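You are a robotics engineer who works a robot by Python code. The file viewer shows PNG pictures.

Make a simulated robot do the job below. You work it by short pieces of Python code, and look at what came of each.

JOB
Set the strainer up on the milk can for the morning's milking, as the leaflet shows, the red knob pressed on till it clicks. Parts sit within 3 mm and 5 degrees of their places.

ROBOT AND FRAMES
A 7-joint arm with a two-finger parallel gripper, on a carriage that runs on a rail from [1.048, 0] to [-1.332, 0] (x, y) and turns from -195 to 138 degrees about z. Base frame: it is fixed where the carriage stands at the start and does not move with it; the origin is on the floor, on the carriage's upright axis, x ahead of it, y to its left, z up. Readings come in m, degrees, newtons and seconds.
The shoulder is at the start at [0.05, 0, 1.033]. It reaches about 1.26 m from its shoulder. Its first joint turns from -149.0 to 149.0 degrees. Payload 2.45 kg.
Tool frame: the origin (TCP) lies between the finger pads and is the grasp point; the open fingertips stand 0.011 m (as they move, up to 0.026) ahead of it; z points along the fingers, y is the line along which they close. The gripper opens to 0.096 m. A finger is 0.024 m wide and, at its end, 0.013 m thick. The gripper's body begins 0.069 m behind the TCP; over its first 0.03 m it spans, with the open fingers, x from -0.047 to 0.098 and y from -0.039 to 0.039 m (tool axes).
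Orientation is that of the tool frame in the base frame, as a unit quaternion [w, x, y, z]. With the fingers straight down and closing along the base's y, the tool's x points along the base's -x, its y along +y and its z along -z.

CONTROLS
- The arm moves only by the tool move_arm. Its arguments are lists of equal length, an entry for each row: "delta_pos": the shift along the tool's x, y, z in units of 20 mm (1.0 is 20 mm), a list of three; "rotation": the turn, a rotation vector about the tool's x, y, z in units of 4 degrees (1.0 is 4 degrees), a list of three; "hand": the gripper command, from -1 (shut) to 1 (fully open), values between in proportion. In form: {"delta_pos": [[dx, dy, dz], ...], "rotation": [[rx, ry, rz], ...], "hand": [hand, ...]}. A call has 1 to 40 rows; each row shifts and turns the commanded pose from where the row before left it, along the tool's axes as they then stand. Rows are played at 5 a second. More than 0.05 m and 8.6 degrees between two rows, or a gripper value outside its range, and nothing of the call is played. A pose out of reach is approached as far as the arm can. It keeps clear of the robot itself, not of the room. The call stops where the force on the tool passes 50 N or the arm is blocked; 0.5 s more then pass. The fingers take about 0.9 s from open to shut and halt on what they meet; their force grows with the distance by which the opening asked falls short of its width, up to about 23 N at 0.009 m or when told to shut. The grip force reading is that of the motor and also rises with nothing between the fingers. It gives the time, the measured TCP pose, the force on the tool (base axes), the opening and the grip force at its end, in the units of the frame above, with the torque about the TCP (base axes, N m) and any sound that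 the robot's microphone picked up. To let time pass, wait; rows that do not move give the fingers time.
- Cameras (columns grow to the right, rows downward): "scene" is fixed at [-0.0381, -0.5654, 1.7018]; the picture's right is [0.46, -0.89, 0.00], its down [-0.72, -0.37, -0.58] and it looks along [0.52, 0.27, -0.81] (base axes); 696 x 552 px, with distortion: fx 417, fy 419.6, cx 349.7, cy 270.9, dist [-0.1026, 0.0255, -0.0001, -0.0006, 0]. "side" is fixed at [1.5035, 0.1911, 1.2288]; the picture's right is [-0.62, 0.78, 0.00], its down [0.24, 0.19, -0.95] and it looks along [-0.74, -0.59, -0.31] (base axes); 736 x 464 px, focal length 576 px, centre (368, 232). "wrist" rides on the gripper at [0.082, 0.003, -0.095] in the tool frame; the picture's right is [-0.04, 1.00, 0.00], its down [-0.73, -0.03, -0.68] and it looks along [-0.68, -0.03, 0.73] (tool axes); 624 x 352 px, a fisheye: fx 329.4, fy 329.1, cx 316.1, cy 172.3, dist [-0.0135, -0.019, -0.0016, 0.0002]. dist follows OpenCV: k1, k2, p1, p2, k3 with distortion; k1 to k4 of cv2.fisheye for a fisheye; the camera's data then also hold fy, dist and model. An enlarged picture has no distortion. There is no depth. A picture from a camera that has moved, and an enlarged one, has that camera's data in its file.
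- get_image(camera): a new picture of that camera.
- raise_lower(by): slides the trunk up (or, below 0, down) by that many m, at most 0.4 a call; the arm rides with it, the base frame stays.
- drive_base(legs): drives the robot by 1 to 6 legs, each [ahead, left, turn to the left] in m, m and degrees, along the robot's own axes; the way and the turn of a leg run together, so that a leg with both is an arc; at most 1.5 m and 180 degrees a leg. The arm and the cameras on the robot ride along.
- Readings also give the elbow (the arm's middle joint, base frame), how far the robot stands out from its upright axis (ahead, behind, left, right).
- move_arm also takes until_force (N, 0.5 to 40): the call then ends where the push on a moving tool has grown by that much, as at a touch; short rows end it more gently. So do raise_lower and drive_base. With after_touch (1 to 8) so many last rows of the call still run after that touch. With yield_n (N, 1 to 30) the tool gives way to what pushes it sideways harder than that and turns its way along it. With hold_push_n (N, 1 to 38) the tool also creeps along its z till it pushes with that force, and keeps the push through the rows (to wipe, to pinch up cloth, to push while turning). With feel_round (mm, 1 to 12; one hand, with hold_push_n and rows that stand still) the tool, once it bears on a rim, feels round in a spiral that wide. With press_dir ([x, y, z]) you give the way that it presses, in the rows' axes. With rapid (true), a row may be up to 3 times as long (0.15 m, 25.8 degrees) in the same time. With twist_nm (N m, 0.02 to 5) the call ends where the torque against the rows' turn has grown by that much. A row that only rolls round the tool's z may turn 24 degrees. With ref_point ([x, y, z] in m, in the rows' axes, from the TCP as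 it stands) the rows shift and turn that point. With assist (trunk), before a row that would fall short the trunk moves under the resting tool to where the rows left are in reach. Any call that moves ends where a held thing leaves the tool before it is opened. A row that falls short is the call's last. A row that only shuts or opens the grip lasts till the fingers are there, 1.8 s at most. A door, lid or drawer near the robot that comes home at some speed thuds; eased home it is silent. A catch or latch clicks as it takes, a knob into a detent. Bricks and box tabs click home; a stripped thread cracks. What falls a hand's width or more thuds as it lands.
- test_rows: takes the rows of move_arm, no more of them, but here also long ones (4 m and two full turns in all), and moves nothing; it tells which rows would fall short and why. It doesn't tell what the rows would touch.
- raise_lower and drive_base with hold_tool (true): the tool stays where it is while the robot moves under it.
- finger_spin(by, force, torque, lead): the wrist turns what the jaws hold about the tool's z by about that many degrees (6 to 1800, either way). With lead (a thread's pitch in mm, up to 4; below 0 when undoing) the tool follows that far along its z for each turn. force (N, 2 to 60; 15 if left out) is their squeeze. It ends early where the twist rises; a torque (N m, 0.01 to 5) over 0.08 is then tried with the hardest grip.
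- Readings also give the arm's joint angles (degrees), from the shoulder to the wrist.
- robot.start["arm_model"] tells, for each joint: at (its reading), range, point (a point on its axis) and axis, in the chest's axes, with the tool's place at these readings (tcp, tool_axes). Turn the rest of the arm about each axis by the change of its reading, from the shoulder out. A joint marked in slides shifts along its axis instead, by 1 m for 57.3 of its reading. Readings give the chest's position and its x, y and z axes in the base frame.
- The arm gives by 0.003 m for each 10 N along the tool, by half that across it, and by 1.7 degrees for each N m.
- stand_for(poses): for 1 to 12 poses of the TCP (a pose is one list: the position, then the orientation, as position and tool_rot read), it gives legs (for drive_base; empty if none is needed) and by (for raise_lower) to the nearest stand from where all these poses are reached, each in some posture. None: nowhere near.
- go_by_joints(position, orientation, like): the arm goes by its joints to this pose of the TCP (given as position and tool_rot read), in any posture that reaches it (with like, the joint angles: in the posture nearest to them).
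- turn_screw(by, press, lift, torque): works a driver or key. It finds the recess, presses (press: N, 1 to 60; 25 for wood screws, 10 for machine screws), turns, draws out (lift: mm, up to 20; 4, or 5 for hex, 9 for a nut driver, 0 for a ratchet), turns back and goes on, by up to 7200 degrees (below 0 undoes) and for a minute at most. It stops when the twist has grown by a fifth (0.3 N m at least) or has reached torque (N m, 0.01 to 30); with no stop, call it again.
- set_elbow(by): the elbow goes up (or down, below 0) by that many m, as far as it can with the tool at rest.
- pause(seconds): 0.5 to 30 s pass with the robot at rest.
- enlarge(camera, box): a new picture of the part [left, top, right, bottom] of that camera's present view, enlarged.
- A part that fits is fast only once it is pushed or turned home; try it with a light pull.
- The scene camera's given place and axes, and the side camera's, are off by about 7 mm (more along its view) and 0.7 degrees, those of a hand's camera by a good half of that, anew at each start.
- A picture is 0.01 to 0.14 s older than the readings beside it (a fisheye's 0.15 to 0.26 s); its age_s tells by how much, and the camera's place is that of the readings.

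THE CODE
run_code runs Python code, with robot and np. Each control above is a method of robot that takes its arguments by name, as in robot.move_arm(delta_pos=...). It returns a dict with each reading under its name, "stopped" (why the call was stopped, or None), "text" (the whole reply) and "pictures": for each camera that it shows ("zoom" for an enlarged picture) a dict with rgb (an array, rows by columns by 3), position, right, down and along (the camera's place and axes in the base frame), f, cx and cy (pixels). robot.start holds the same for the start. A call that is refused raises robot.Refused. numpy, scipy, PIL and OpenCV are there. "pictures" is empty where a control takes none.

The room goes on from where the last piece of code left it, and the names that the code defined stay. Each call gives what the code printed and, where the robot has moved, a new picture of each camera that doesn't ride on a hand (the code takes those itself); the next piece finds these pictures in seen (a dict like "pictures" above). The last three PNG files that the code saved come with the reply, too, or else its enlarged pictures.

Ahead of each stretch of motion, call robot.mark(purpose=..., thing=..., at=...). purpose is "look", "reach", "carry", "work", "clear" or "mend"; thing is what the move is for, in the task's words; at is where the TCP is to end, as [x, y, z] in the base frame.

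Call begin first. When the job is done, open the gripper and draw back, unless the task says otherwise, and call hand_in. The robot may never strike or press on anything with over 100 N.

Request:
begin()

```text
The code runs in /workdir/runs/start0.
clock: 0.0
position: [0.9084, -0.0959, 1.1286]
tool_rot: [0.0, 0.0, 1.0, -0.001]
contact_force: [-0.4, -0.2, 0.0]
moment: [0.02, -0.04, 0.02]
gripper_width: 0.0962
gripper_force: 0.0
joint angles: [6.3, 109.9, 13.1, 13.1, 0.0, -109.9, -6.3]
elbow: [0.8164, -0.086, 1.3095]
trunk travel left (down, up): [-0.538, 0.172]
robot x, y, heading: [0.0025, -0.0005, 0.3]
stands out: [1.258, 1.542, 0.254, 0.219]
chest position: [-0.0015, 0.0003, 1.0329]
chest axes: [[1.0, 0.0, 0.0], [0.0, 1.0, 0.0], [0.0, 0.0, 1.0]]
at 0 s; pictures: scene, side
```

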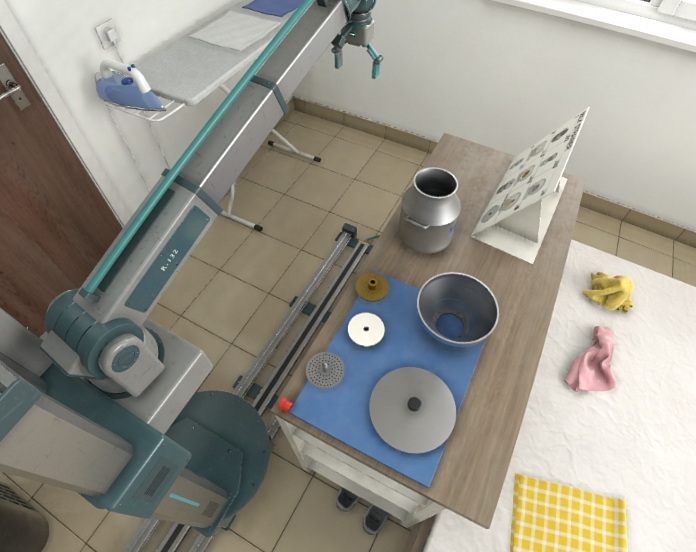

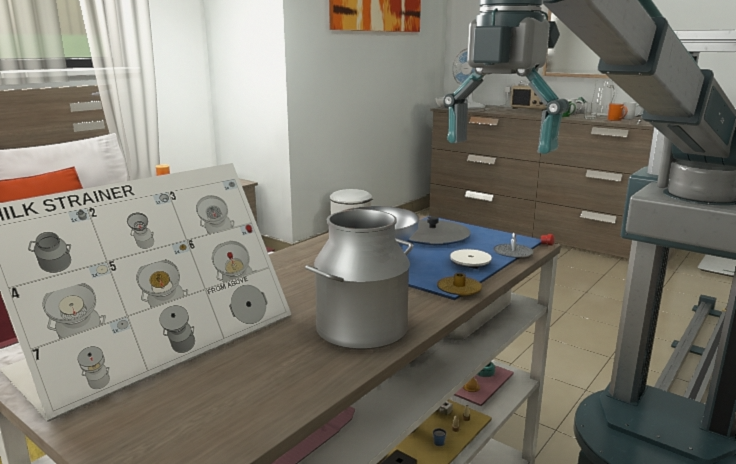

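```python
from PIL import Image
def sv(p,name):
    Image.fromarray(p['rgb']).save(name)
r=robot.enlarge(camera='side',box=[0,150,300,430]); sv(r['pictures']['zoom'],'a.png')
print({k:v for k,v in r['pictures']['zoom'].items() if k!='rgb'}, r['pictures']['zoom']['rgb'].shape)
r=robot.enlarge(camera='side',box=[0,195,150,300]); sv(r['pictures']['zoom'],'b.png')
r=robot.enlarge(camera='side',box=[130,170,280,280]); sv(r['pictures']['zoom'],'c.png')
print(robot.start.keys()); print(robot.start['arm_model'])
```

```text
{'position': array([1.5035, 0.1911, 1.2288]), 'right': array([-0.6213,  0.7835,  0.    ]), 'down': array([ 0.243 ,  0.1927, -0.9507]), 'along': array([-0.7449, -0.5907, -0.3101]), 'f': 954.2, 'cx': 609.8, 'cy': 135.9, 'age_s': 0.028} (464, 736, 3)
dict_keys(['stopped', 'text', 'clock', 'position', 'tool_rot', 'contact_force', 'moment', 'gripper_width', 'gripper_force', 'joint angles', 'elbow', 'trunk travel left (down, up)', 'robot x, y, heading', 'stands out', 'chest position', 'chest axes', 'pictures', 'arm_model'])
{'at': [6.29, 109.87, 13.13, 13.13, 0.0, -109.87, -6.29], 'range': [[-147.0, 147.0], [38.0, 138.0], [0.0, 17.0], [0.0, 17.0], [-164.0, 164.0], [-115.0, 115.0], [-172.0, 172.0]], 'point': [[0.05, 0.0, -0.13], [0.05, 0.0, 0.0], [0.5821, -0.0587, 0.1934], [0.815, -0.0844, 0.2781], [0.815, -0.0844, 0.2781], [0.9084, -0.0947, 0.3121], [0.9084, -0.0947, 0.2471]], 'axis': [[0.0, 0.0, -1.0], [-0.1096, -0.994, 0.0], [0.9348, -0.1031, 0.3398], [0.9348, -0.1031, 0.3398], [0.9348, -0.1031, 0.3398], [-0.1096, -0.994, 0.0], [0.0, 0.0, -1.0]], 'slides': [False, False, True, True, False, False, False], 'tcp': [0.9084, -0.0947, 0.0955], 'tool_axes': [[-1.0, 0.0, 0.0], [0.0, 1.0, 0.0], [0.0, 0.0, -1.0]]}
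at 0 s; pictures: a.png, b.png, c.png
```

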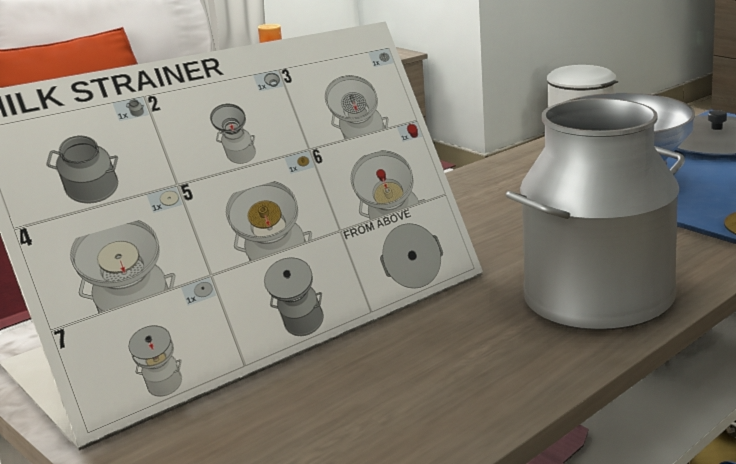

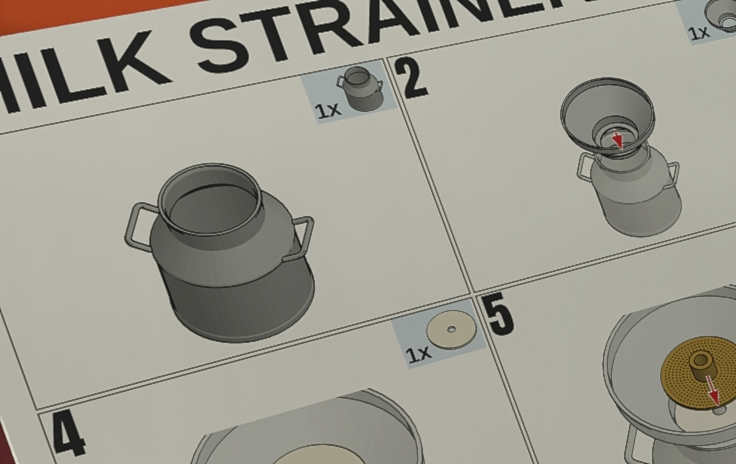

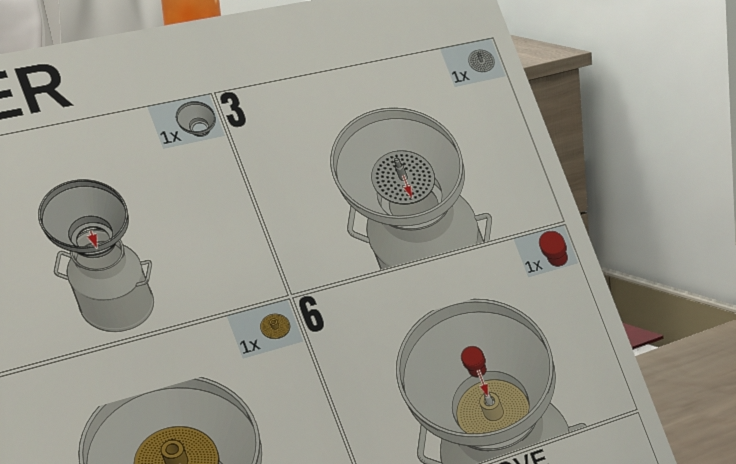

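```python
r=robot.enlarge(camera='side',box=[5,260,125,345]); sv(r['pictures']['zoom'],'a.png')
r=robot.enlarge(camera='side',box=[105,235,225,315]); sv(r['pictures']['zoom'],'b.png')
r=robot.enlarge(camera='side',box=[25,270,295,420]); sv(r['pictures']['zoom'],'c.png')
```

```text
at 0 s; pictures: a.png, b.png, c.png
```

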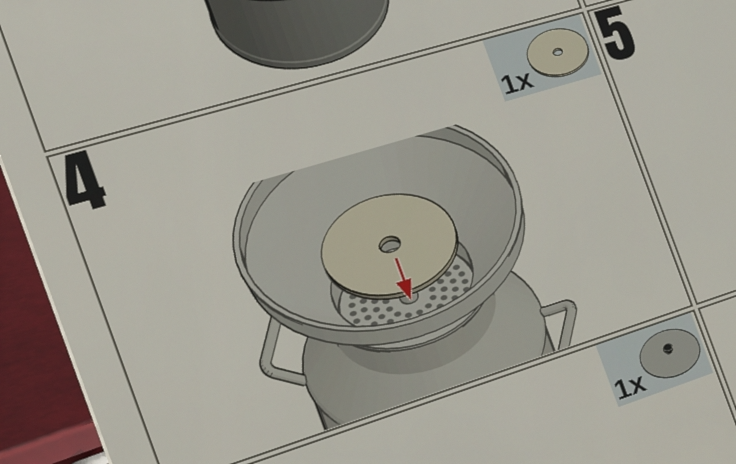

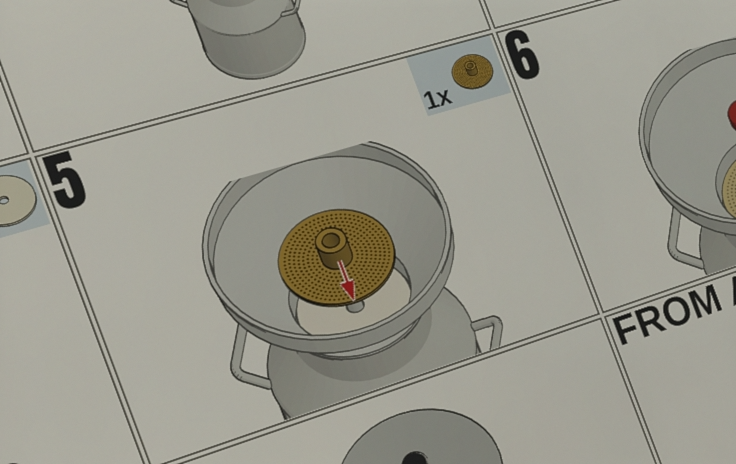

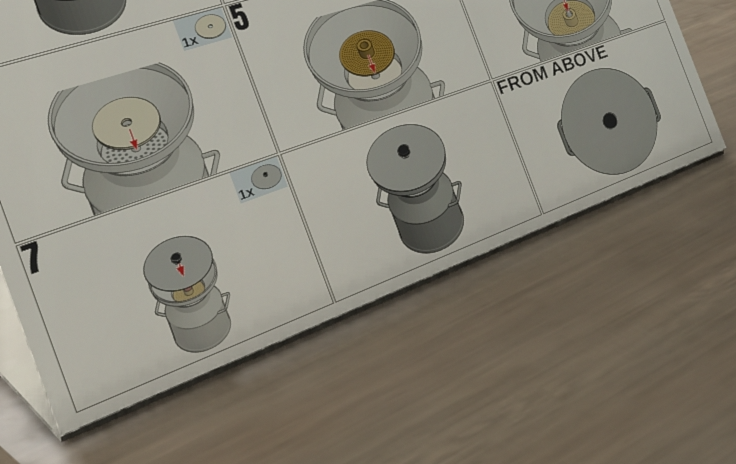

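```python
r=robot.enlarge(camera='scene',box=[260,250,520,480]); sv(r['pictures']['zoom'],'a.png')
r=robot.enlarge(camera='side',box=[400,200,570,310]); sv(r['pictures']['zoom'],'b.png')
r=robot.get_image(camera='wrist'); sv(r['pictures']['wrist'],'c.png')
print({k:v for k,v in r['pictures']['wrist'].items() if k!='rgb'})
```

```text
{'position': array([ 0.8259, -0.0922,  1.2236]), 'right': array([ 3.920e-02,  9.992e-01, -6.000e-04]), 'down': array([ 0.7328, -0.0283,  0.6799]), 'along': array([ 0.6793, -0.0272, -0.7334]), 'f': 329.4, 'cx': 316.1, 'cy': 172.3, 'fy': 329.1, 'dist': array([-0.0135, -0.019 , -0.0016,  0.0002]), 'model': 'fisheye', 'age_s': 0.199}
at 0 s; pictures: a.png, b.png, c.png
```

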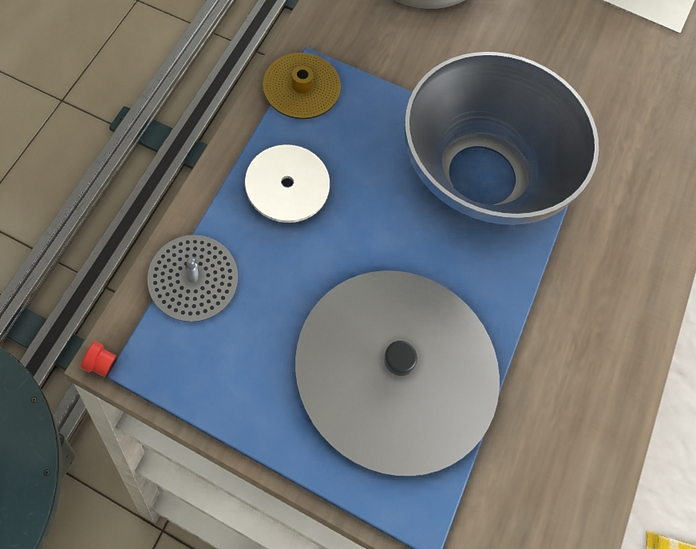

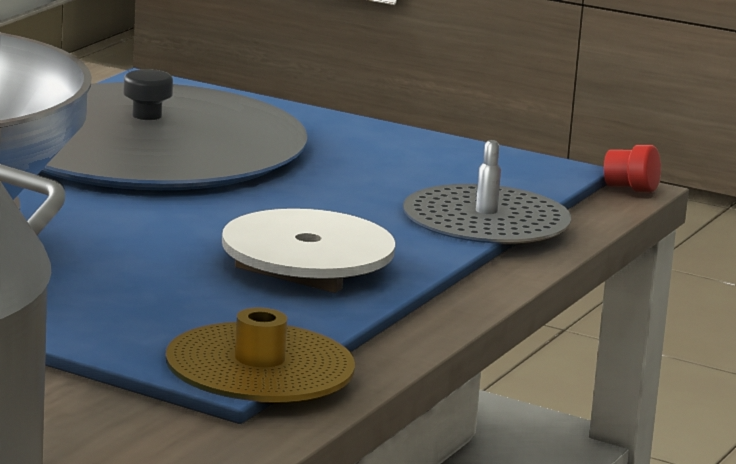

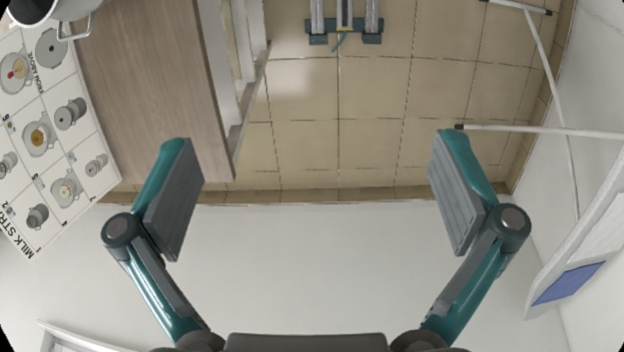

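```python
Z={}
def zoom(cam,box,name):
    r=robot.enlarge(camera=cam,box=box); p=r['pictures']['zoom']; Z[name]=p; sv(p,name+'.png'); return p
zoom('scene',[255,380,315,428],'s_knob')
zoom('side',[520,220,575,255],'d_knob')
zoom('side',[435,235,510,300],'d_filter')
for n in Z: print(n,{k:v for k,v in Z[n].items() if k!='rgb'},Z[n]['rgb'].shape)
```

```text
s_knob {'position': array([-0.0381, -0.5654,  1.7018]), 'right': array([ 0.4603, -0.8877,  0.    ]), 'down': array([-0.7202, -0.3735, -0.5847]), 'along': array([ 0.519 ,  0.2691, -0.8113]), 'f': 4588.0, 'cx': 1071.0, 'cy': -1202.5, 'age_s': 0.05} (549, 696, 3)
d_knob {'position': array([1.5035, 0.1911, 1.2288]), 'right': array([-0.6213,  0.7835,  0.    ]), 'down': array([ 0.243 ,  0.1927, -0.9507]), 'along': array([-0.7449, -0.5907, -0.3101]), 'f': 7633.9, 'cx': -2011.7, 'cy': 159.1, 'age_s': 0.028} (464, 736, 3)
d_filter {'position': array([1.5035, 0.1911, 1.2288]), 'right': array([-0.6213,  0.7835,  0.    ]), 'down': array([ 0.243 ,  0.1927, -0.9507]), 'along': array([-0.7449, -0.5907, -0.3101]), 'f': 4110.6, 'cx': -378.0, 'cy': -21.4, 'age_s': 0.028} (464, 736, 3)
at 0 s; pictures: s_knob.png, d_knob.png, d_filter.png
```

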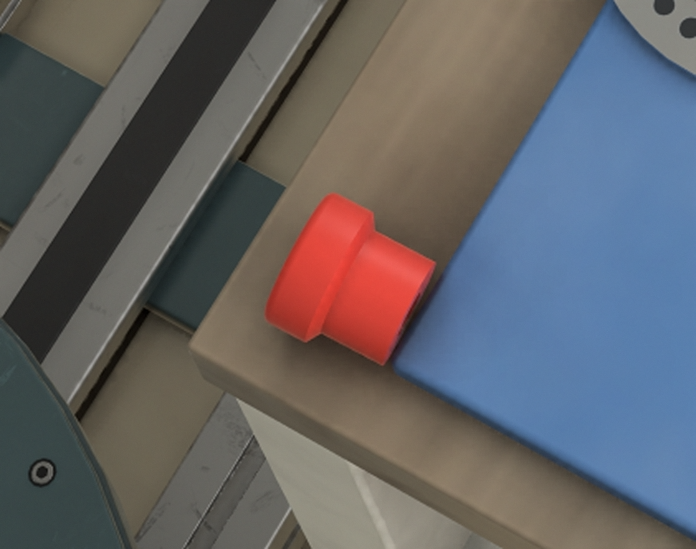

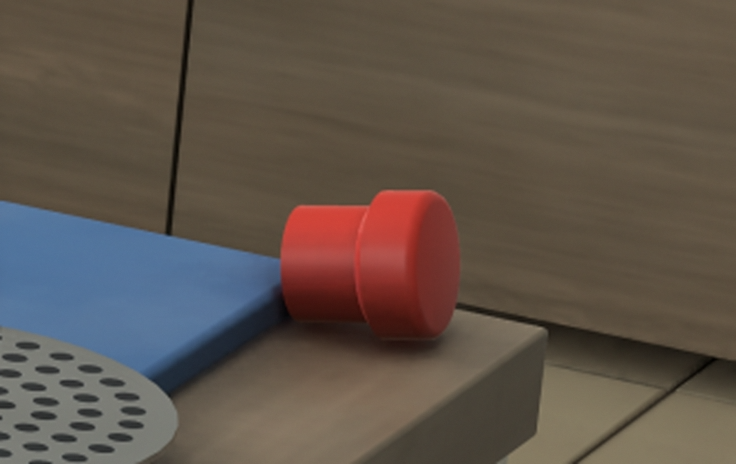

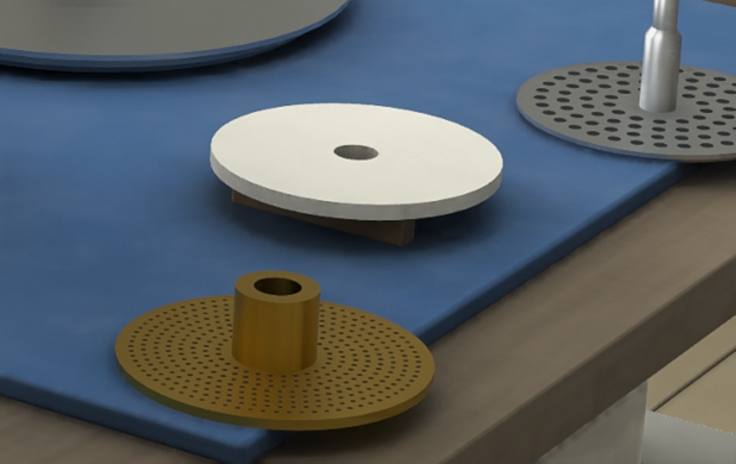

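```python
zoom('scene',[335,265,405,355],'s_filter')
zoom('scene',[405,262,515,358],'s_bowl')
zoom('scene',[380,158,490,260],'s_can')
```

```text
at 0 s; pictures: s_filter.png, s_bowl.png, s_can.png
```

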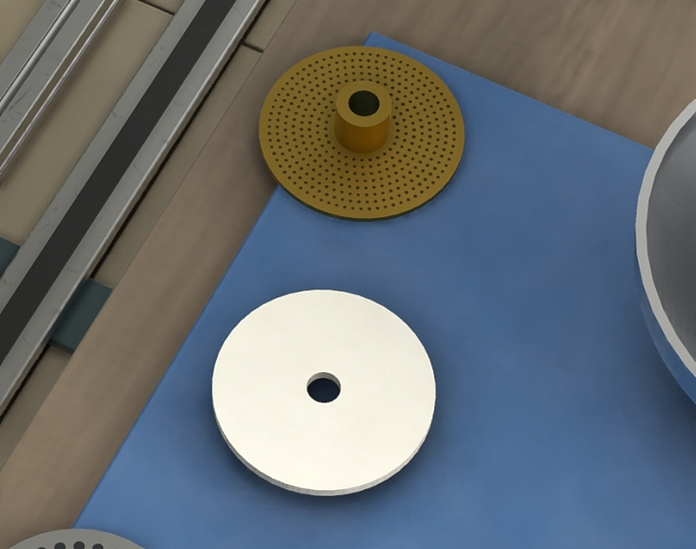

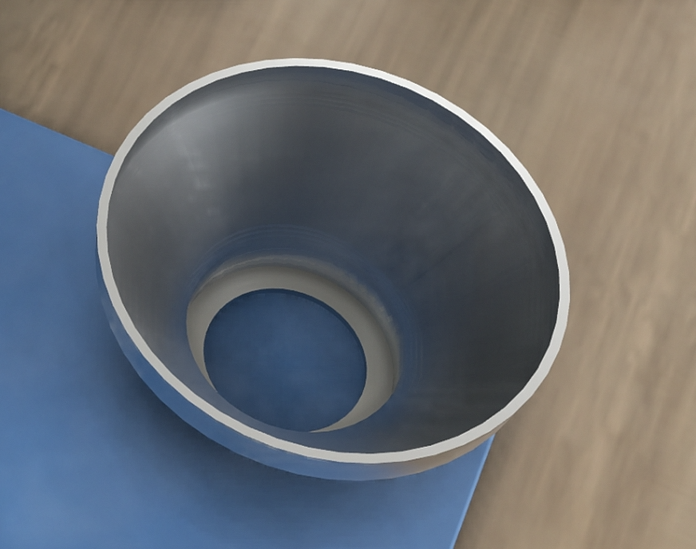

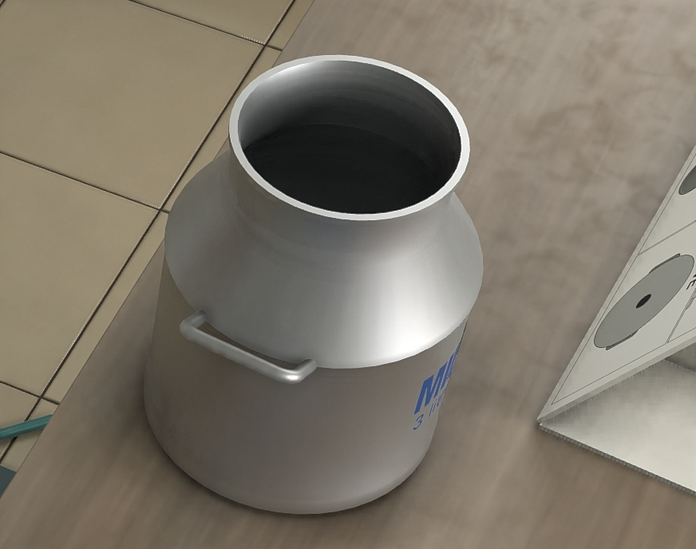

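```python
zoom('side',[290,195,440,355],'d_can')
zoom('side',[320,195,430,262],'d_cantop')
zoom('side',[485,225,545,265],'d_perf')
```

```text
at 0 s; pictures: d_can.png, d_cantop.png, d_perf.png
```

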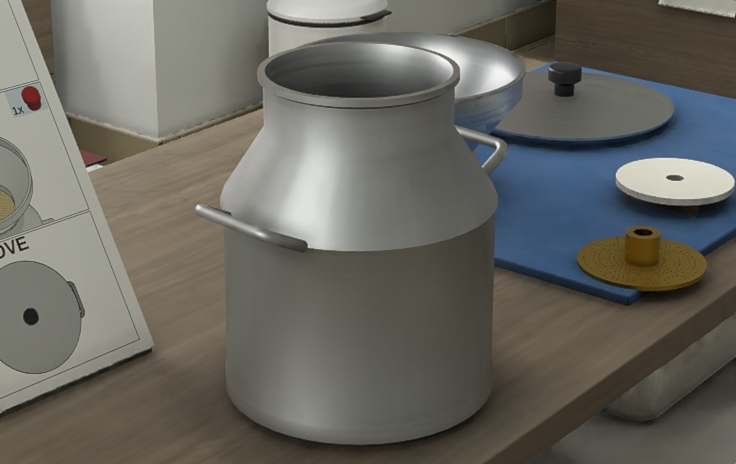

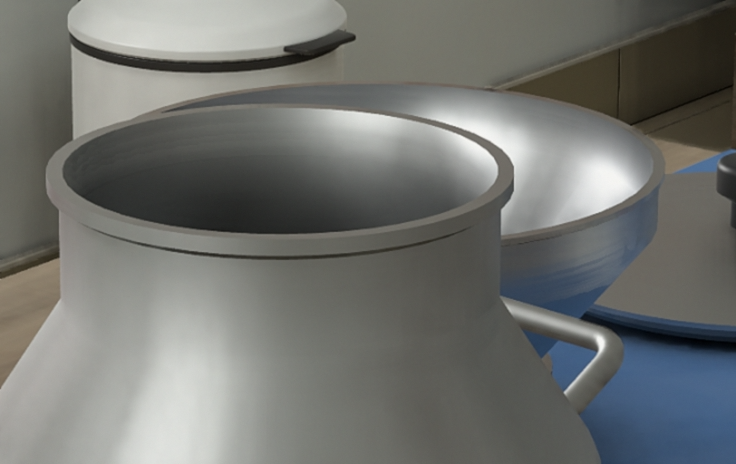

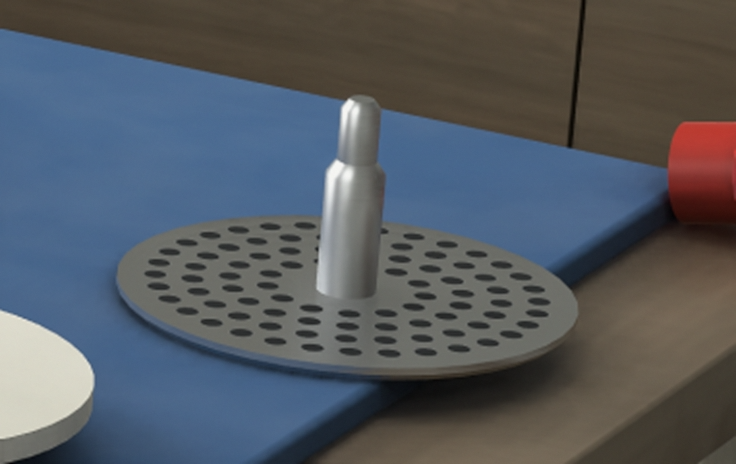

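```python
zoom('scene',[295,345,355,395],'s_perf')
zoom('scene',[355,358,470,460],'s_lid')
zoom('side',[400,205,480,255],'d_lid')
```

```text
at 0 s; pictures: s_perf.png, s_lid.png, d_lid.png
```

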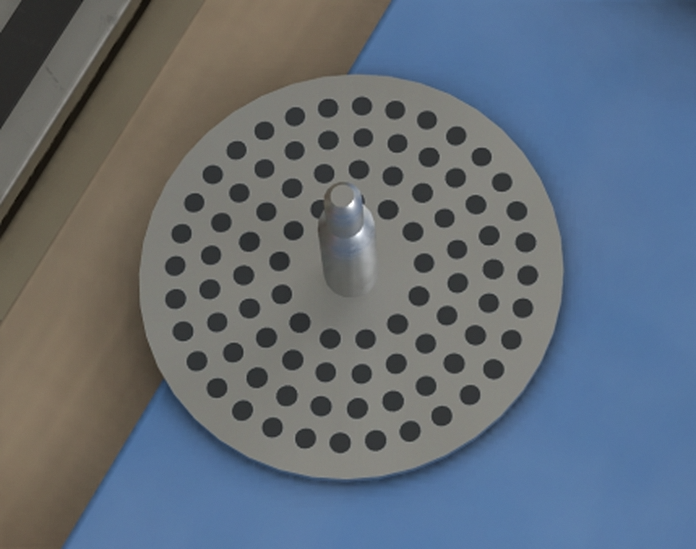

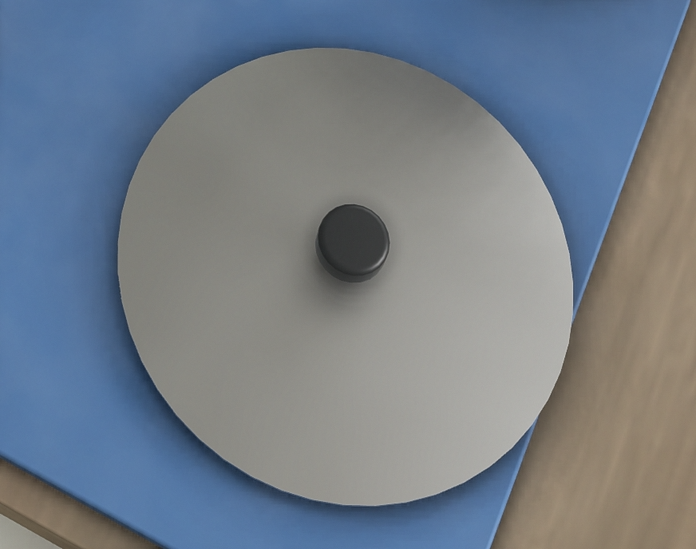

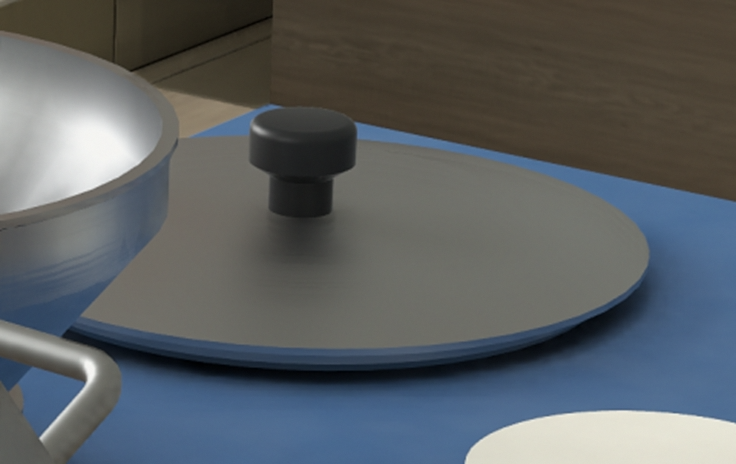

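```python
import cv2
from scipy.optimize import least_squares
from scipy.spatial.transform import Rotation as Rot
np.set_printoptions(precision=4,suppress=True,linewidth=160)
def camR(p):
    R=np.array([p['right'],p['down'],p['along']],float).T
    u,s,vt=np.linalg.svd(R); return u@vt
def undist(p,uv):
    uv=np.atleast_2d(np.array(uv,float))
    fx=p['f']; fy=p.get('fy',fx)
    K=np.array([[fx,0,p['cx']],[0,fy,p['cy']],[0,0,1.]])
    if p.get('dist') is not None:
        if p.get('model')=='fisheye':
            xy=cv2.fisheye.undistortPoints(uv.reshape(-1,1,2),K,np.array(p['dist'],float)).reshape(-1,2)
        else:
            xy=cv2.undistortPoints(uv.reshape(-1,1,2),K,np.array(p['dist'],float)).reshape(-1,2)
    else:
        xy=(uv-[p['cx'],p['cy']])/[fx,fy]
    return np.c_[xy,np.ones(len(xy))]
def rays(p,uv):
    d=undist(p,uv)@camR(p).T
    return d/np.linalg.norm(d,axis=1,keepdims=True)
def proj(p,X):
    X=np.atleast_2d(np.array(X,float)); c=(X-np.array(p['position']))@camR(p)
    fx=p['f']; fy=p.get('fy',fx)
    K=np.array([[fx,0,p['cx']],[0,fy,p['cy']],[0,0,1.]])
    if p.get('dist') is not None:
        if p.get('model')=='fisheye':
            return cv2.fisheye.projectPoints(c.reshape(-1,1,3),np.zeros(3),np.zeros(3),K,np.array(p['dist'],float))[0].reshape(-1,2)
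        return cv2.projectPoints(c.reshape(-1,1,3),np.zeros(3),np.zeros(3),K,np.array(p['dist'],float))[0].reshape(-1,2)
    return c[:,:2]/c[:,2:]*[fx,fy]+[p['cx'],p['cy']]
def onz(p,uv,z):
    d=rays(p,uv); o=np.array(p['position']); return o+d*((z-o[2])/d[:,2:])
def tri(*obs):
    A=np.zeros((3,3)); b=np.zeros(3); L=[]
    for p,uv in obs:
        d=rays(p,uv)[0]; o=np.array(p['position']); M=np.eye(3)-np.outer(d,d); A+=M; b+=M@o; L.append((M,o))
    X=np.linalg.solve(A,b); return X,[round(float(np.linalg.norm(M@(X-o))),4) for M,o in L]
pairs={
'filter':(('s_filter',(323.5,387.5)),('d_filter',(355.5,152))),
'brasstop':(('s_filter',(363.5,103)),('d_filter',(277,286))),
'pintop':(('s_perf',(342,195)),('d_perf',(361,99))),
'lidtop':(('s_lid',(353,239)),('d_lid',(303,122))),
'tcorner':(('s_knob',(190,346)),('d_knob',(548,328))),
'matcorner':(('s_filter',(371,34)),('d_filter',(246,452))),
'cantop':(('s_can',(349.5,135)),('d_cantop',(280,166))),
}
for k,(a,b) in pairs.items(): print(k,*tri((Z[a[0]],a[1]),(Z[b[0]],b[1])))
```

```text
filter [ 0.4154 -0.3775  0.7783] [0.0011, 0.0011]
brasstop [ 0.5441 -0.3329  0.786 ] [0.0005, 0.0005]
pintop [ 0.2795 -0.3373  0.8051] [0.0019, 0.0019]
lidtop [ 0.2877 -0.5579  0.8036] [0.0016, 0.0016]
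tcorner [ 0.1391 -0.2726  0.7529] [0.0022, 0.0022]
matcorner [ 0.5964 -0.312   0.7596] [0.0004, 0.0004]
cantop [ 0.7957 -0.3859  0.9551] [0.0023, 0.0023]
at 0 s; pictures: none, as the robot has not moved
```

```python
from scipy.ndimage import map_coordinates, gaussian_filter
def circ(c,r,n=120,a0=0,a1=360,nrm=None):
    t=np.radians(np.linspace(a0,a1,n,endpoint=(a1-a0<360)))
    P=np.c_[r*np.cos(t),r*np.sin(t),0*t]
    if nrm is not None:
        nrm=np.array(nrm,float); nrm/=np.linalg.norm(nrm); ax=np.cross([0,0,1],nrm); s=np.linalg.norm(ax)
        if s>1e-9: P=Rot.from_rotvec(ax/s*np.arctan2(s,nrm[2])).apply(P)
    return np.array(c)+P
def fit2d(P):
    A=np.c_[2*P[:,0],2*P[:,1],np.ones(len(P))]; b=(P[:,:2]**2).sum(1)
    s=np.linalg.lstsq(A,b,rcond=None)[0]; x0=[s[0],s[1],np.sqrt(s[2]+s[0]**2+s[1]**2)]
    r=least_squares(lambda x:np.hypot(P[:,0]-x[0],P[:,1]-x[1])-x[2],x0,loss='cauchy',f_scale=0.0003)
    return r.x, float(np.median(np.abs(r.fun)))
def edges(p,uv,w=5,sig=0.8,sign=0,minG=3):
    im=gaussian_filter(p['rgb'].astype(float),(sig,sig,0))
    tg=np.gradient(uv,axis=0); tg/=np.linalg.norm(tg,axis=1,keepdims=True); nr=np.c_[tg[:,1],-tg[:,0]]
    if ((uv-uv.mean(0))*nr).sum()<0: nr=-nr
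    s=np.arange(-w,w+.01,0.25); out=[]
    H,W=im.shape[:2]
    for q,n in zip(uv,nr):
        pts=q+s[:,None]*n
        if pts.min()<1 or pts[:,0].max()>W-2 or pts[:,1].max()>H-2: continue
        v=np.stack([map_coordinates(im[...,k],[pts[:,1],pts[:,0]],order=1) for k in range(3)],1)
        g=gaussian_filter(np.gradient(v,0.25,axis=0),(2,0))
        G=np.linalg.norm(g,axis=1) if sign==0 else sign*g.sum(1)/1.73
        i=np.argmax(G)
        if i in(0,len(s)-1) or G[i]<minG: continue
        out.append(pts[i])
    return np.array(out)
def fitc(p,uv,z,w=4,sign=0,a0=0,a1=360):
    x,_=fit2d(onz(p,uv,z))
    for it in range(2):
        e=edges(p,proj(p,circ([x[0],x[1],z],x[2],a0=a0,a1=a1)),w if it==0 else min(w,2.5),sign=sign)
        x,res=fit2d(onz(p,e,z))
    return x,res,e
def draw(p,curves,name,pts=None,scale=1):
    im=p['rgb'].copy()
    if scale!=1: im=cv2.resize(im,None,fx=scale,fy=scale,interpolation=cv2.INTER_CUBIC)
    cols=[(255,0,0),(0,255,0),(255,255,0),(0,255,255),(255,0,255),(255,128,0)]
    for i,C in enumerate(curves):
        uv=(proj(p,C)+.5)*scale-.5
        for q in uv:
            if np.all(np.abs(q)<5000): cv2.circle(im,(int(round(q[0])),int(round(q[1]))),1 if len(C)>3 else 3,cols[i%6],-1)
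    Image.fromarray(im).save(name)
E={}
for k,n,uv,z,sg in [
 ('filter','s_filter',[(212,388),(322,290),(436,392),(325,490)],0.7783,-1),
 ('fhole','s_filter',[(307,388),(323,372),(341,388),(324,403)],0.7783,1),
 ('brass','s_filter',[(259,130),(360,46),(465,132),(362,218)],0.763,0),
 ('btube','s_filter',[(336,103),(363,80),(392,103),(363,127)],0.786,0),
 ('bhole','s_filter',[(348,103),(363,90),(379,103),(363,116)],0.786,1),
 ('perf','s_perf',[(139,278),(350,74),(563,272),(350,478)],0.763,0),
 ('lid','s_lid',[(118,255),(328,48),(573,300),(370,505)],0.775,0),
 ('lidknob','s_lid',[(317,240),(352,204),(389,240),(353,274)],0.801,0),
 ('bowlo','s_bowl',[(97,230),(300,58),(570,290),(360,463)],0.85,-1),
 ('bowli','s_bowl',[(107,230),(300,67),(560,290),(360,453)],0.85,1),
 ('bowlhole','s_bowl',[(204,350),(275,289),(367,370),(310,431)],0.762,0),
 ('cano','s_can',[(229,128),(330,55),(470,148),(360,220)],0.955,-1),
 ('cani','s_can',[(238,128),(330,61),(461,148),(360,213)],0.955,1),
 ('cano_d','d_cantop',[(46,172),(290,103),(514,167),(280,239)],0.955,0),
 ('cani_d','d_cantop',[(62,172),(290,108),(498,167),(280,233)],0.955,0),
 ('filter_d','d_filter',[(210,150),(350,103),(503,160),(370,206)],0.7783,0),
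 ('brass_d','d_filter',[(115,350),(200,299),(435,368),(290,421)],0.763,0),
 ('perf_d','d_perf',[(117,275),(290,216),(578,305),(400,369)],0.763,0),
 ]:
    x,res,e=fitc(Z[n],uv,z,sign=sg); E[k]=(n,e); print(k,x,round(res,5),len(e))
for z in (0.83,0.84,0.85,0.86):
    print(z,fit2d(onz(Z['d_cantop'],[(170,103),(250,88),(380,82),(500,89),(600,113),(650,141),(665,168),(650,194),(600,221),(510,243)],z)),fit2d(onz(Z['s_bowl'],E['bowlo'][1],z)))
for z in (0.765,0.77,0.775,0.78):
    print(z,fit2d(onz(Z['d_lid'],[(200,137),(400,142),(500,162),(600,200),(649,253),(600,307),(500,337),(350,349),(200,340),(100,321)],z)),fit2d(onz(Z['s_lid'],E['lid'][1],z)))
```

```text
filter [ 0.4151 -0.3764  0.0456] 9e-05 113
fhole [ 0.4151 -0.3764  0.007 ] 1e-05 120
brass [ 0.5451 -0.3319  0.0457] 0.00011 120
btube [ 0.5439 -0.3325  0.0122] 5e-05 111
bhole [ 0.5439 -0.3325  0.0068] 1e-05 120
perf [ 0.2791 -0.3352  0.0466] 6e-05 120
lid [ 0.2861 -0.5565  0.0975] 0.0001 120
lidknob [ 0.2878 -0.5567  0.0151] 7e-05 104
bowlo [ 0.535  -0.5601  0.0985] 0.00013 120
bowli [ 0.535  -0.5601  0.0943] 0.00012 120
bowlhole [ 0.5295 -0.5597  0.0364] 2e-05 106
cano [ 0.798 -0.387  0.059] 0.00019 120
cani [ 0.798  -0.387   0.0547] 0.00016 109
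cano_d [ 0.7973 -0.382   0.0577] 0.00019 99
cani_d [ 0.7971 -0.382   0.0537] 0.00013 118
filter_d [ 0.4157 -0.3785  0.0451] 0.00013 120
brass_d [ 0.5402 -0.3355  0.0451] 8e-05 116
perf_d [ 0.2777 -0.3401  0.0461] 0.00011 112
0.83 (array([ 0.4488, -0.6237,  0.1068]), 0.00024931844295656563) (array([ 0.5485, -0.56  ,  0.1008]), 0.00012955703240127847)
0.84 (array([ 0.4753, -0.6032,  0.1041]), 0.0002454389081593747) (array([ 0.5418, -0.56  ,  0.0996]), 0.00012807502108919816)
0.85 (array([ 0.5017, -0.5828,  0.1015]), 0.00024166267431931926) (array([ 0.535 , -0.5601,  0.0985]), 0.00012659296224420274)
0.86 (array([ 0.5282, -0.5624,  0.0988]), 0.00023798836980314098) (array([ 0.5283, -0.5602,  0.0973]), 0.00012511085670569716)
0.765 (array([ 0.2738, -0.5685,  0.0985]), 0.0004385624560727108) (array([ 0.2896, -0.5564,  0.0985]), 0.000105598388905212)
0.77 (array([ 0.2871, -0.5604,  0.0975]), 0.00043020092933458015) (array([ 0.2878, -0.5565,  0.098 ]), 0.00010503868039912073)
0.775 (array([ 0.3003, -0.5522,  0.0964]), 0.0004216922217693264) (array([ 0.2861, -0.5565,  0.0975]), 0.00010447898343112633)
0.78 (array([ 0.3136, -0.544 ,  0.0953]), 0.0004130647771110191) (array([ 0.2843, -0.5566,  0.097 ]), 0.00010391929724230115)
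at 0 s; pictures: none, as the robot has not moved
```

```python
zoom('side',[410,0,600,165],'d_grip0')
zoom('scene',[310,0,410,90],'s_grip0')
zoom('side',[105,195,185,255],'d_step2')
W0=robot.get_image(camera='wrist')['pictures']['wrist']
S0=robot.start
print(S0['position'],S0['tool_rot'])
```

```text
[0.9084, -0.0959, 1.1286] [0.0, 0.0, 1.0, -0.001]
at 0 s; pictures: d_grip0.png, s_grip0.png, d_step2.png
```

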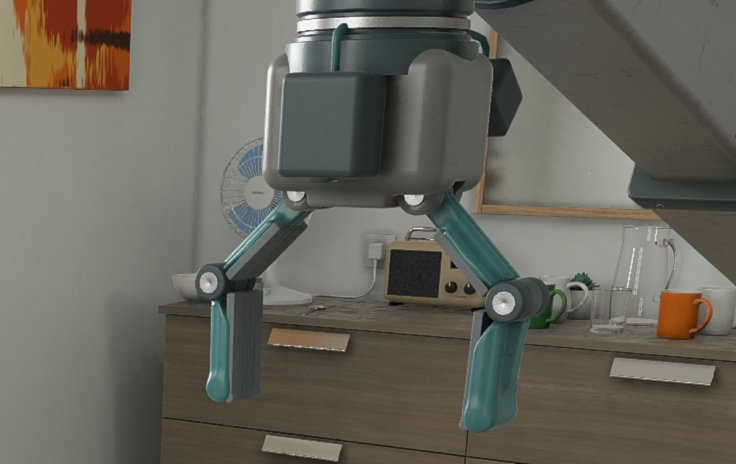

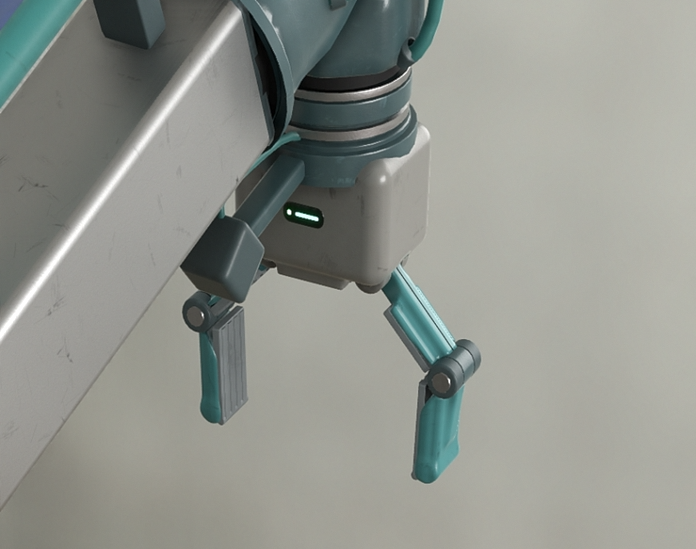

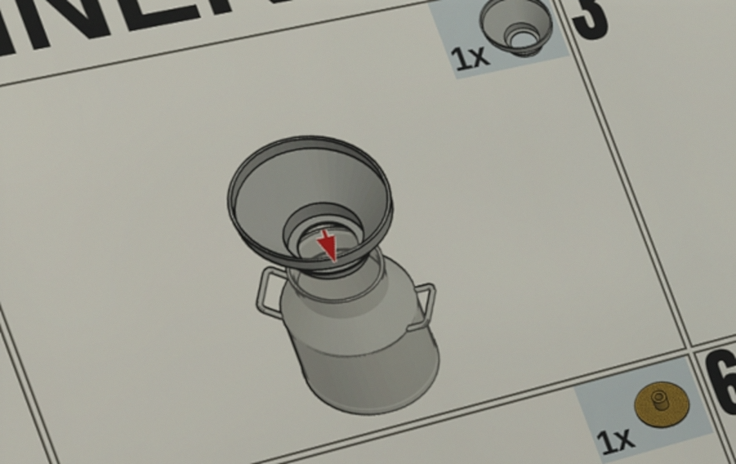

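```python
def Rq(q): return Rot.from_quat([q[1],q[2],q[3],q[0]]).as_matrix()
def qR(R):
    q=Rot.from_matrix(R).as_quat(); return [q[3],q[0],q[1],q[2]]
def onplane(p,uv,P0,n):
    d=rays(p,uv); o=np.array(p['position']); return o+d*(((np.array(P0)-o)@n)/(d@n))[:,None]
T0=np.array(S0['position']); R0=Rq(S0['tool_rot'])
def tl(X,T=T0,R=R0): return (np.atleast_2d(X)-T)@R
for xx in (-0.012,-0.014):
  print('side',xx); print(tl(onplane(Z['d_grip0'],[(208,283),(503,303),(295,194),(414,196),(232,403),(462,428),(232,293),(475,312)],T0+R0@[xx,0,0],R0[:,0])))
for xx in (0.012,0.014):
  print('scene',xx); print(tl(onplane(Z['s_grip0'],[(194,317),(441,383),(222,424),(413,478),(220,325),(420,385)],T0+R0@[xx,0,0],R0[:,0])))
  print('wrist'); print(tl(onplane(W0,[(117,229),(513,219),(190,138),(438,131)],T0+R0@[xx,0,0],R0[:,0])))
# bowl silhouette on vertical plane through centre
c=np.array([0.5283,-0.5624,0.86]); p=Z['d_lid']; n=c-p['position']; n[2]=0; n/=np.linalg.norm(n)
X=onplane(p,[(179,135),(170,165),(166,215),(160,232),(67,330),(10,388)],c,n)
print(np.c_[np.hypot(*(X[:,:2]-c[:2]).T),X[:,2]])
zoom('side',[388,205,428,255],'d_bowlside')
zoom('scene',[425,295,480,345],'s_bowlin')
```

```text
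side -0.012
[[-0.012  -0.0587 -0.0388]
 [-0.012   0.0644 -0.0389]
 [-0.012  -0.0218 -0.0746]
 [-0.012   0.0269 -0.0751]
 [-0.012  -0.0449  0.0086]
 [-0.012   0.0535  0.0078]
 [-0.012  -0.0474 -0.0355]
 [-0.012   0.0543 -0.035 ]]
side -0.014
[[-0.014  -0.0575 -0.039 ]
 [-0.014   0.0651 -0.0391]
 [-0.014  -0.0207 -0.0746]
 [-0.014   0.0278 -0.0752]
 [-0.014  -0.0437  0.0082]
 [-0.014   0.0543  0.0074]
 [-0.014  -0.0462 -0.0357]
 [-0.014   0.0551 -0.0353]]
scene 0.012
[[ 0.012   0.0622 -0.0516]
 [ 0.012  -0.0609 -0.0507]
 [ 0.012   0.0491 -0.0058]
 [ 0.012  -0.0495 -0.0048]
 [ 0.012   0.0488 -0.051 ]
 [ 0.012  -0.0509 -0.0474]]
wrist
[[ 0.012  -0.0616 -0.0423]
 [ 0.012   0.06   -0.0421]
 [ 0.012  -0.0482  0.0029]
 [ 0.012   0.0471  0.0021]]
scene 0.014
[[ 0.014   0.061  -0.0527]
 [ 0.014  -0.0617 -0.0518]
 [ 0.014   0.048  -0.007 ]
 [ 0.014  -0.0504 -0.006 ]
 [ 0.014   0.0477 -0.0522]
 [ 0.014  -0.0518 -0.0486]]
wrist
[[ 0.014  -0.0598 -0.0438]
 [ 0.014   0.0584 -0.0436]
 [ 0.014  -0.0468  0.0001]
 [ 0.014   0.0458 -0.0006]]
[[0.0994 0.8567]
 [0.0974 0.8491]
 [0.0968 0.8363]
 [0.0954 0.8319]
 [0.0733 0.8066]
 [0.0595 0.7914]]
at 0 s; pictures: d_bowlside.png, s_bowlin.png
```

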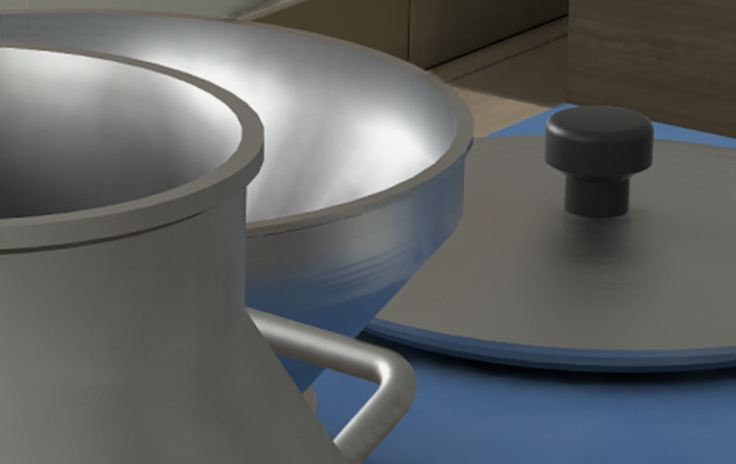

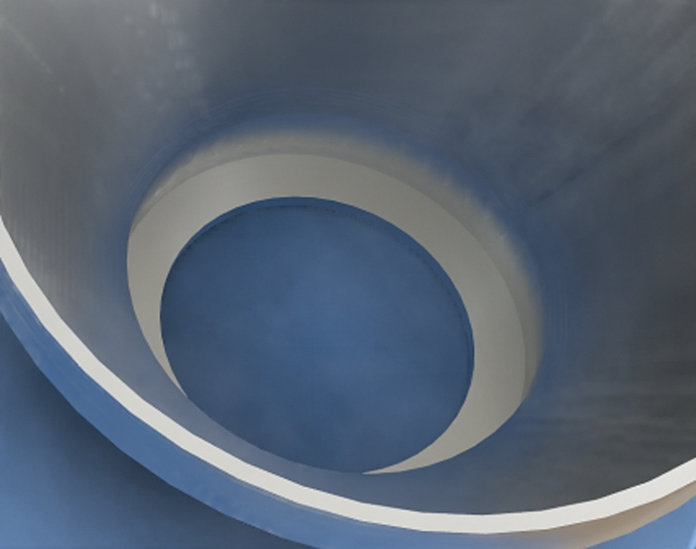

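```python
from scipy.spatial.transform import Slerp
from scipy.interpolate import PchipInterpolator
ST={'T':T0.copy(),'R':R0.copy(),'hand':1.0,'Tc':T0.copy(),'Rc':R0.copy(),'w':0.096}
def hw(w): return float(np.clip(w/0.096*2-1,-1,1))
def tipz(w): return 0.011+np.sqrt(0.0513**2-(w/2-0.011)**2)-0.0358
def upd(r,quiet=False):
    ST['T']=np.array(r['position']); ST['R']=Rq(r['tool_rot']); ST['w']=r['gripper_width']; ST['r']=r
    if not quiet:
        print('|'.join(l for l in r['text'].split('\n') if not l.startswith(('stands out','chest axes','elbow','trunk travel','robot x'))))
def mkrows(poses,Ts=None,Rs=None):
    T=ST['Tc'] if Ts is None else Ts; R=ST['Rc'] if Rs is None else Rs
    dp=[];ro=[];h=[]
    for P,Q,hd in poses:
        dp.append((R.T@(P-T)/0.02).tolist()); ro.append((Rot.from_matrix(R.T@Q).as_rotvec(degrees=True)/4).tolist()); h.append(float(hd)); T,R=P,Q
    return dict(delta_pos=dp,rotation=ro,hand=h)
def plan(wps,v=0.18,wdeg=32,blend=0.04,acc=0.45,Ts=None,Rs=None):
    # wps: (pos,R or None,hand or None); rounded polyline, trapezoid speed
    P=[ST['Tc'] if Ts is None else Ts];Q=[ST['Rc'] if Rs is None else Rs];H=[ST['hand']]
    for p,q,h in wps:
        P.append(np.array(p,float));Q.append(Q[-1] if q is None else q);H.append(H[-1] if h is None else h)
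    P=np.array(P)
    seg=[max(np.linalg.norm(P[i+1]-P[i]),np.degrees(Rot.from_matrix(Q[i].T@Q[i+1]).magnitude())/wdeg*v,1e-5) for i in range(len(P)-1)]
    s=np.r_[0,np.cumsum(seg)]; L=s[-1]
    def lin(u): return np.array([np.interp(u,s,P[:,k]) for k in range(3)])
    def pos(u):
        for i in range(1,len(P)-1):
            b=min(blend,seg[i-1]/2,seg[i]/2)
            if abs(u-s[i])<b:
                t=(u-s[i]+b)/(2*b); return (1-t)**2*lin(s[i]-b)+2*t*(1-t)*P[i]+t*t*lin(s[i]+b)
        return lin(u)
    vp=min(v,np.sqrt(L*acc)); ta=vp/acc; Tt=L/vp+ta; n=max(1,int(np.ceil(Tt/0.2)))
    sl=Slerp(s,Rot.from_matrix(np.array(Q))); out=[]
    for t in np.linspace(0,Tt,n+1)[1:]:
        u=0.5*acc*t*t if t<ta else (L-0.5*acc*(Tt-t)**2 if t>Tt-ta else vp*(t-ta/2))
        u=min(max(u,0),L); out.append((pos(u),sl(u).as_matrix(),np.interp(u,s,H)))
    return out
def play(poses,quiet=False,**kw):
    r=None
    for i in range(0,len(poses),40):
        ch=poses[i:i+40]
        r=robot.move_arm(**mkrows(ch),**kw); upd(r,quiet)
        ST['hand']=ch[-1][2]
        if r['stopped']:
            ST['Tc']=ST['T'].copy(); ST['Rc']=ST['R'].copy(); print('STOPPED',r['stopped']); break
        ST['Tc']=ch[-1][0].copy(); ST['Rc']=ch[-1][1].copy()
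    if not quiet: print('  meas-cmd mm',(ST['T']-ST['Tc'])*1000,'deg',Rot.from_matrix(ST['R']@ST['Rc'].T).as_rotvec(degrees=True))
    return r
def test(poses,**kw):
    r=robot.test_rows(**mkrows(poses[:40],**kw)); print(len(poses),'rows:',r['text'][:600])
def Rdown(yaw=0): return Rot.from_euler('z',yaw,degrees=True).as_matrix()@np.diag([-1.,1,-1])
CAM={k:{kk:vv for kk,vv in robot.start['pictures'][k].items()} for k in('scene','side')}
def zat(cam,X,half,name,save=True):
    p=CAM[cam] if cam!='wrist' else robot.get_image(camera='wrist')['pictures']['wrist']
    uv=proj(p,X)[0]; d=np.linalg.norm(np.array(X)-p['position']); H,W=p['rgb'].shape[:2]
    hy=half/d*p['f']; hx=hy*W/H
    box=[max(0,uv[0]-hx),max(0,uv[1]-hy),min(W,uv[0]+hx),min(H,uv[1]+hy)]
    q=robot.enlarge(camera=cam,box=[int(round(b)) for b in box])['pictures']['zoom']
    q['cam']=cam;q['T']=ST['T'].copy();q['R']=ST['R'].copy();q['w']=ST['w'];Z[name]=q
    if save: sv(q,name+'.png')
    return q
def wpic(name,save=True):
    q=robot.get_image(camera='wrist')['pictures']['wrist']; q['cam']='wrist';q['T']=ST['T'].copy();q['R']=ST['R'].copy();q['w']=ST['w'];Z[name]=q
    if save: Image.fromarray(cv2.resize(q['rgb'],None,fx=2,fy=2,interpolation=cv2.INTER_CUBIC)).save(name+'.png')
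    return q
for n,q in Z.items():
    q['cam']='scene' if n.startswith('s_') else 'side'; q['T']=T0;q['R']=R0;q['w']=0.096
W0.update(cam='wrist',T=T0,R=R0,w=0.096); Z['w0']=W0
print('leaflet',onz(CAM['scene'],[(473,237),(533,264),(567,179)],0.753), tri((CAM['scene'],(552,190)),(CAM['side'],(233,163))))
pl=plan([([0.68,-0.32,1.06],Rdown(0),hw(0.06)),([0.528,-0.466,0.93],None,hw(0.04))]); test(pl)
robot.mark(purpose='reach',thing='strainer bowl',at=[0.528,-0.466,0.863])
r=play(plan([([0.68,-0.32,1.06],Rdown(0),hw(0.06))]))
wpic('w1')
zat('scene',ST['T']+[0,0,0.03],0.09,'s_grip1');zat('side',ST['T']+[0,0,0.03],0.08,'d_grip1')
```

```text
leaflet [[ 0.8507 -0.5226  0.753 ]
 [ 0.8352 -0.711   0.753 ]
 [ 1.2618 -0.7397  0.753 ]] (array([ 0.833 , -0.6622,  1.0205]), [0.002, 0.002])
18 rows: every row is in reach
clock: 3.0|position: [0.6804, -0.3195, 1.0611]|tool_rot: [0.0, -0.001, 1.0, 0.002]|contact_force: [-0.6, -1.2, -0.1]|moment: [-0.03, -0.01, 0.04]|gripper_width: 0.061|gripper_force: 0.1|joint angles: [26.9, 109.0, 8.3, 8.3, 0.2, -109.1, -26.9]|joints allow a turn about the tool's z of: [200.0, -140.0]|chest position: [-0.0015, 0.0003, 1.0329]
  meas-cmd mm [0.4 0.5 1.1] deg [0.2292 0.     0.1146]
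at 3 s; pictures: scene, side, w1.png, s_grip1.png, d_grip1.png
```

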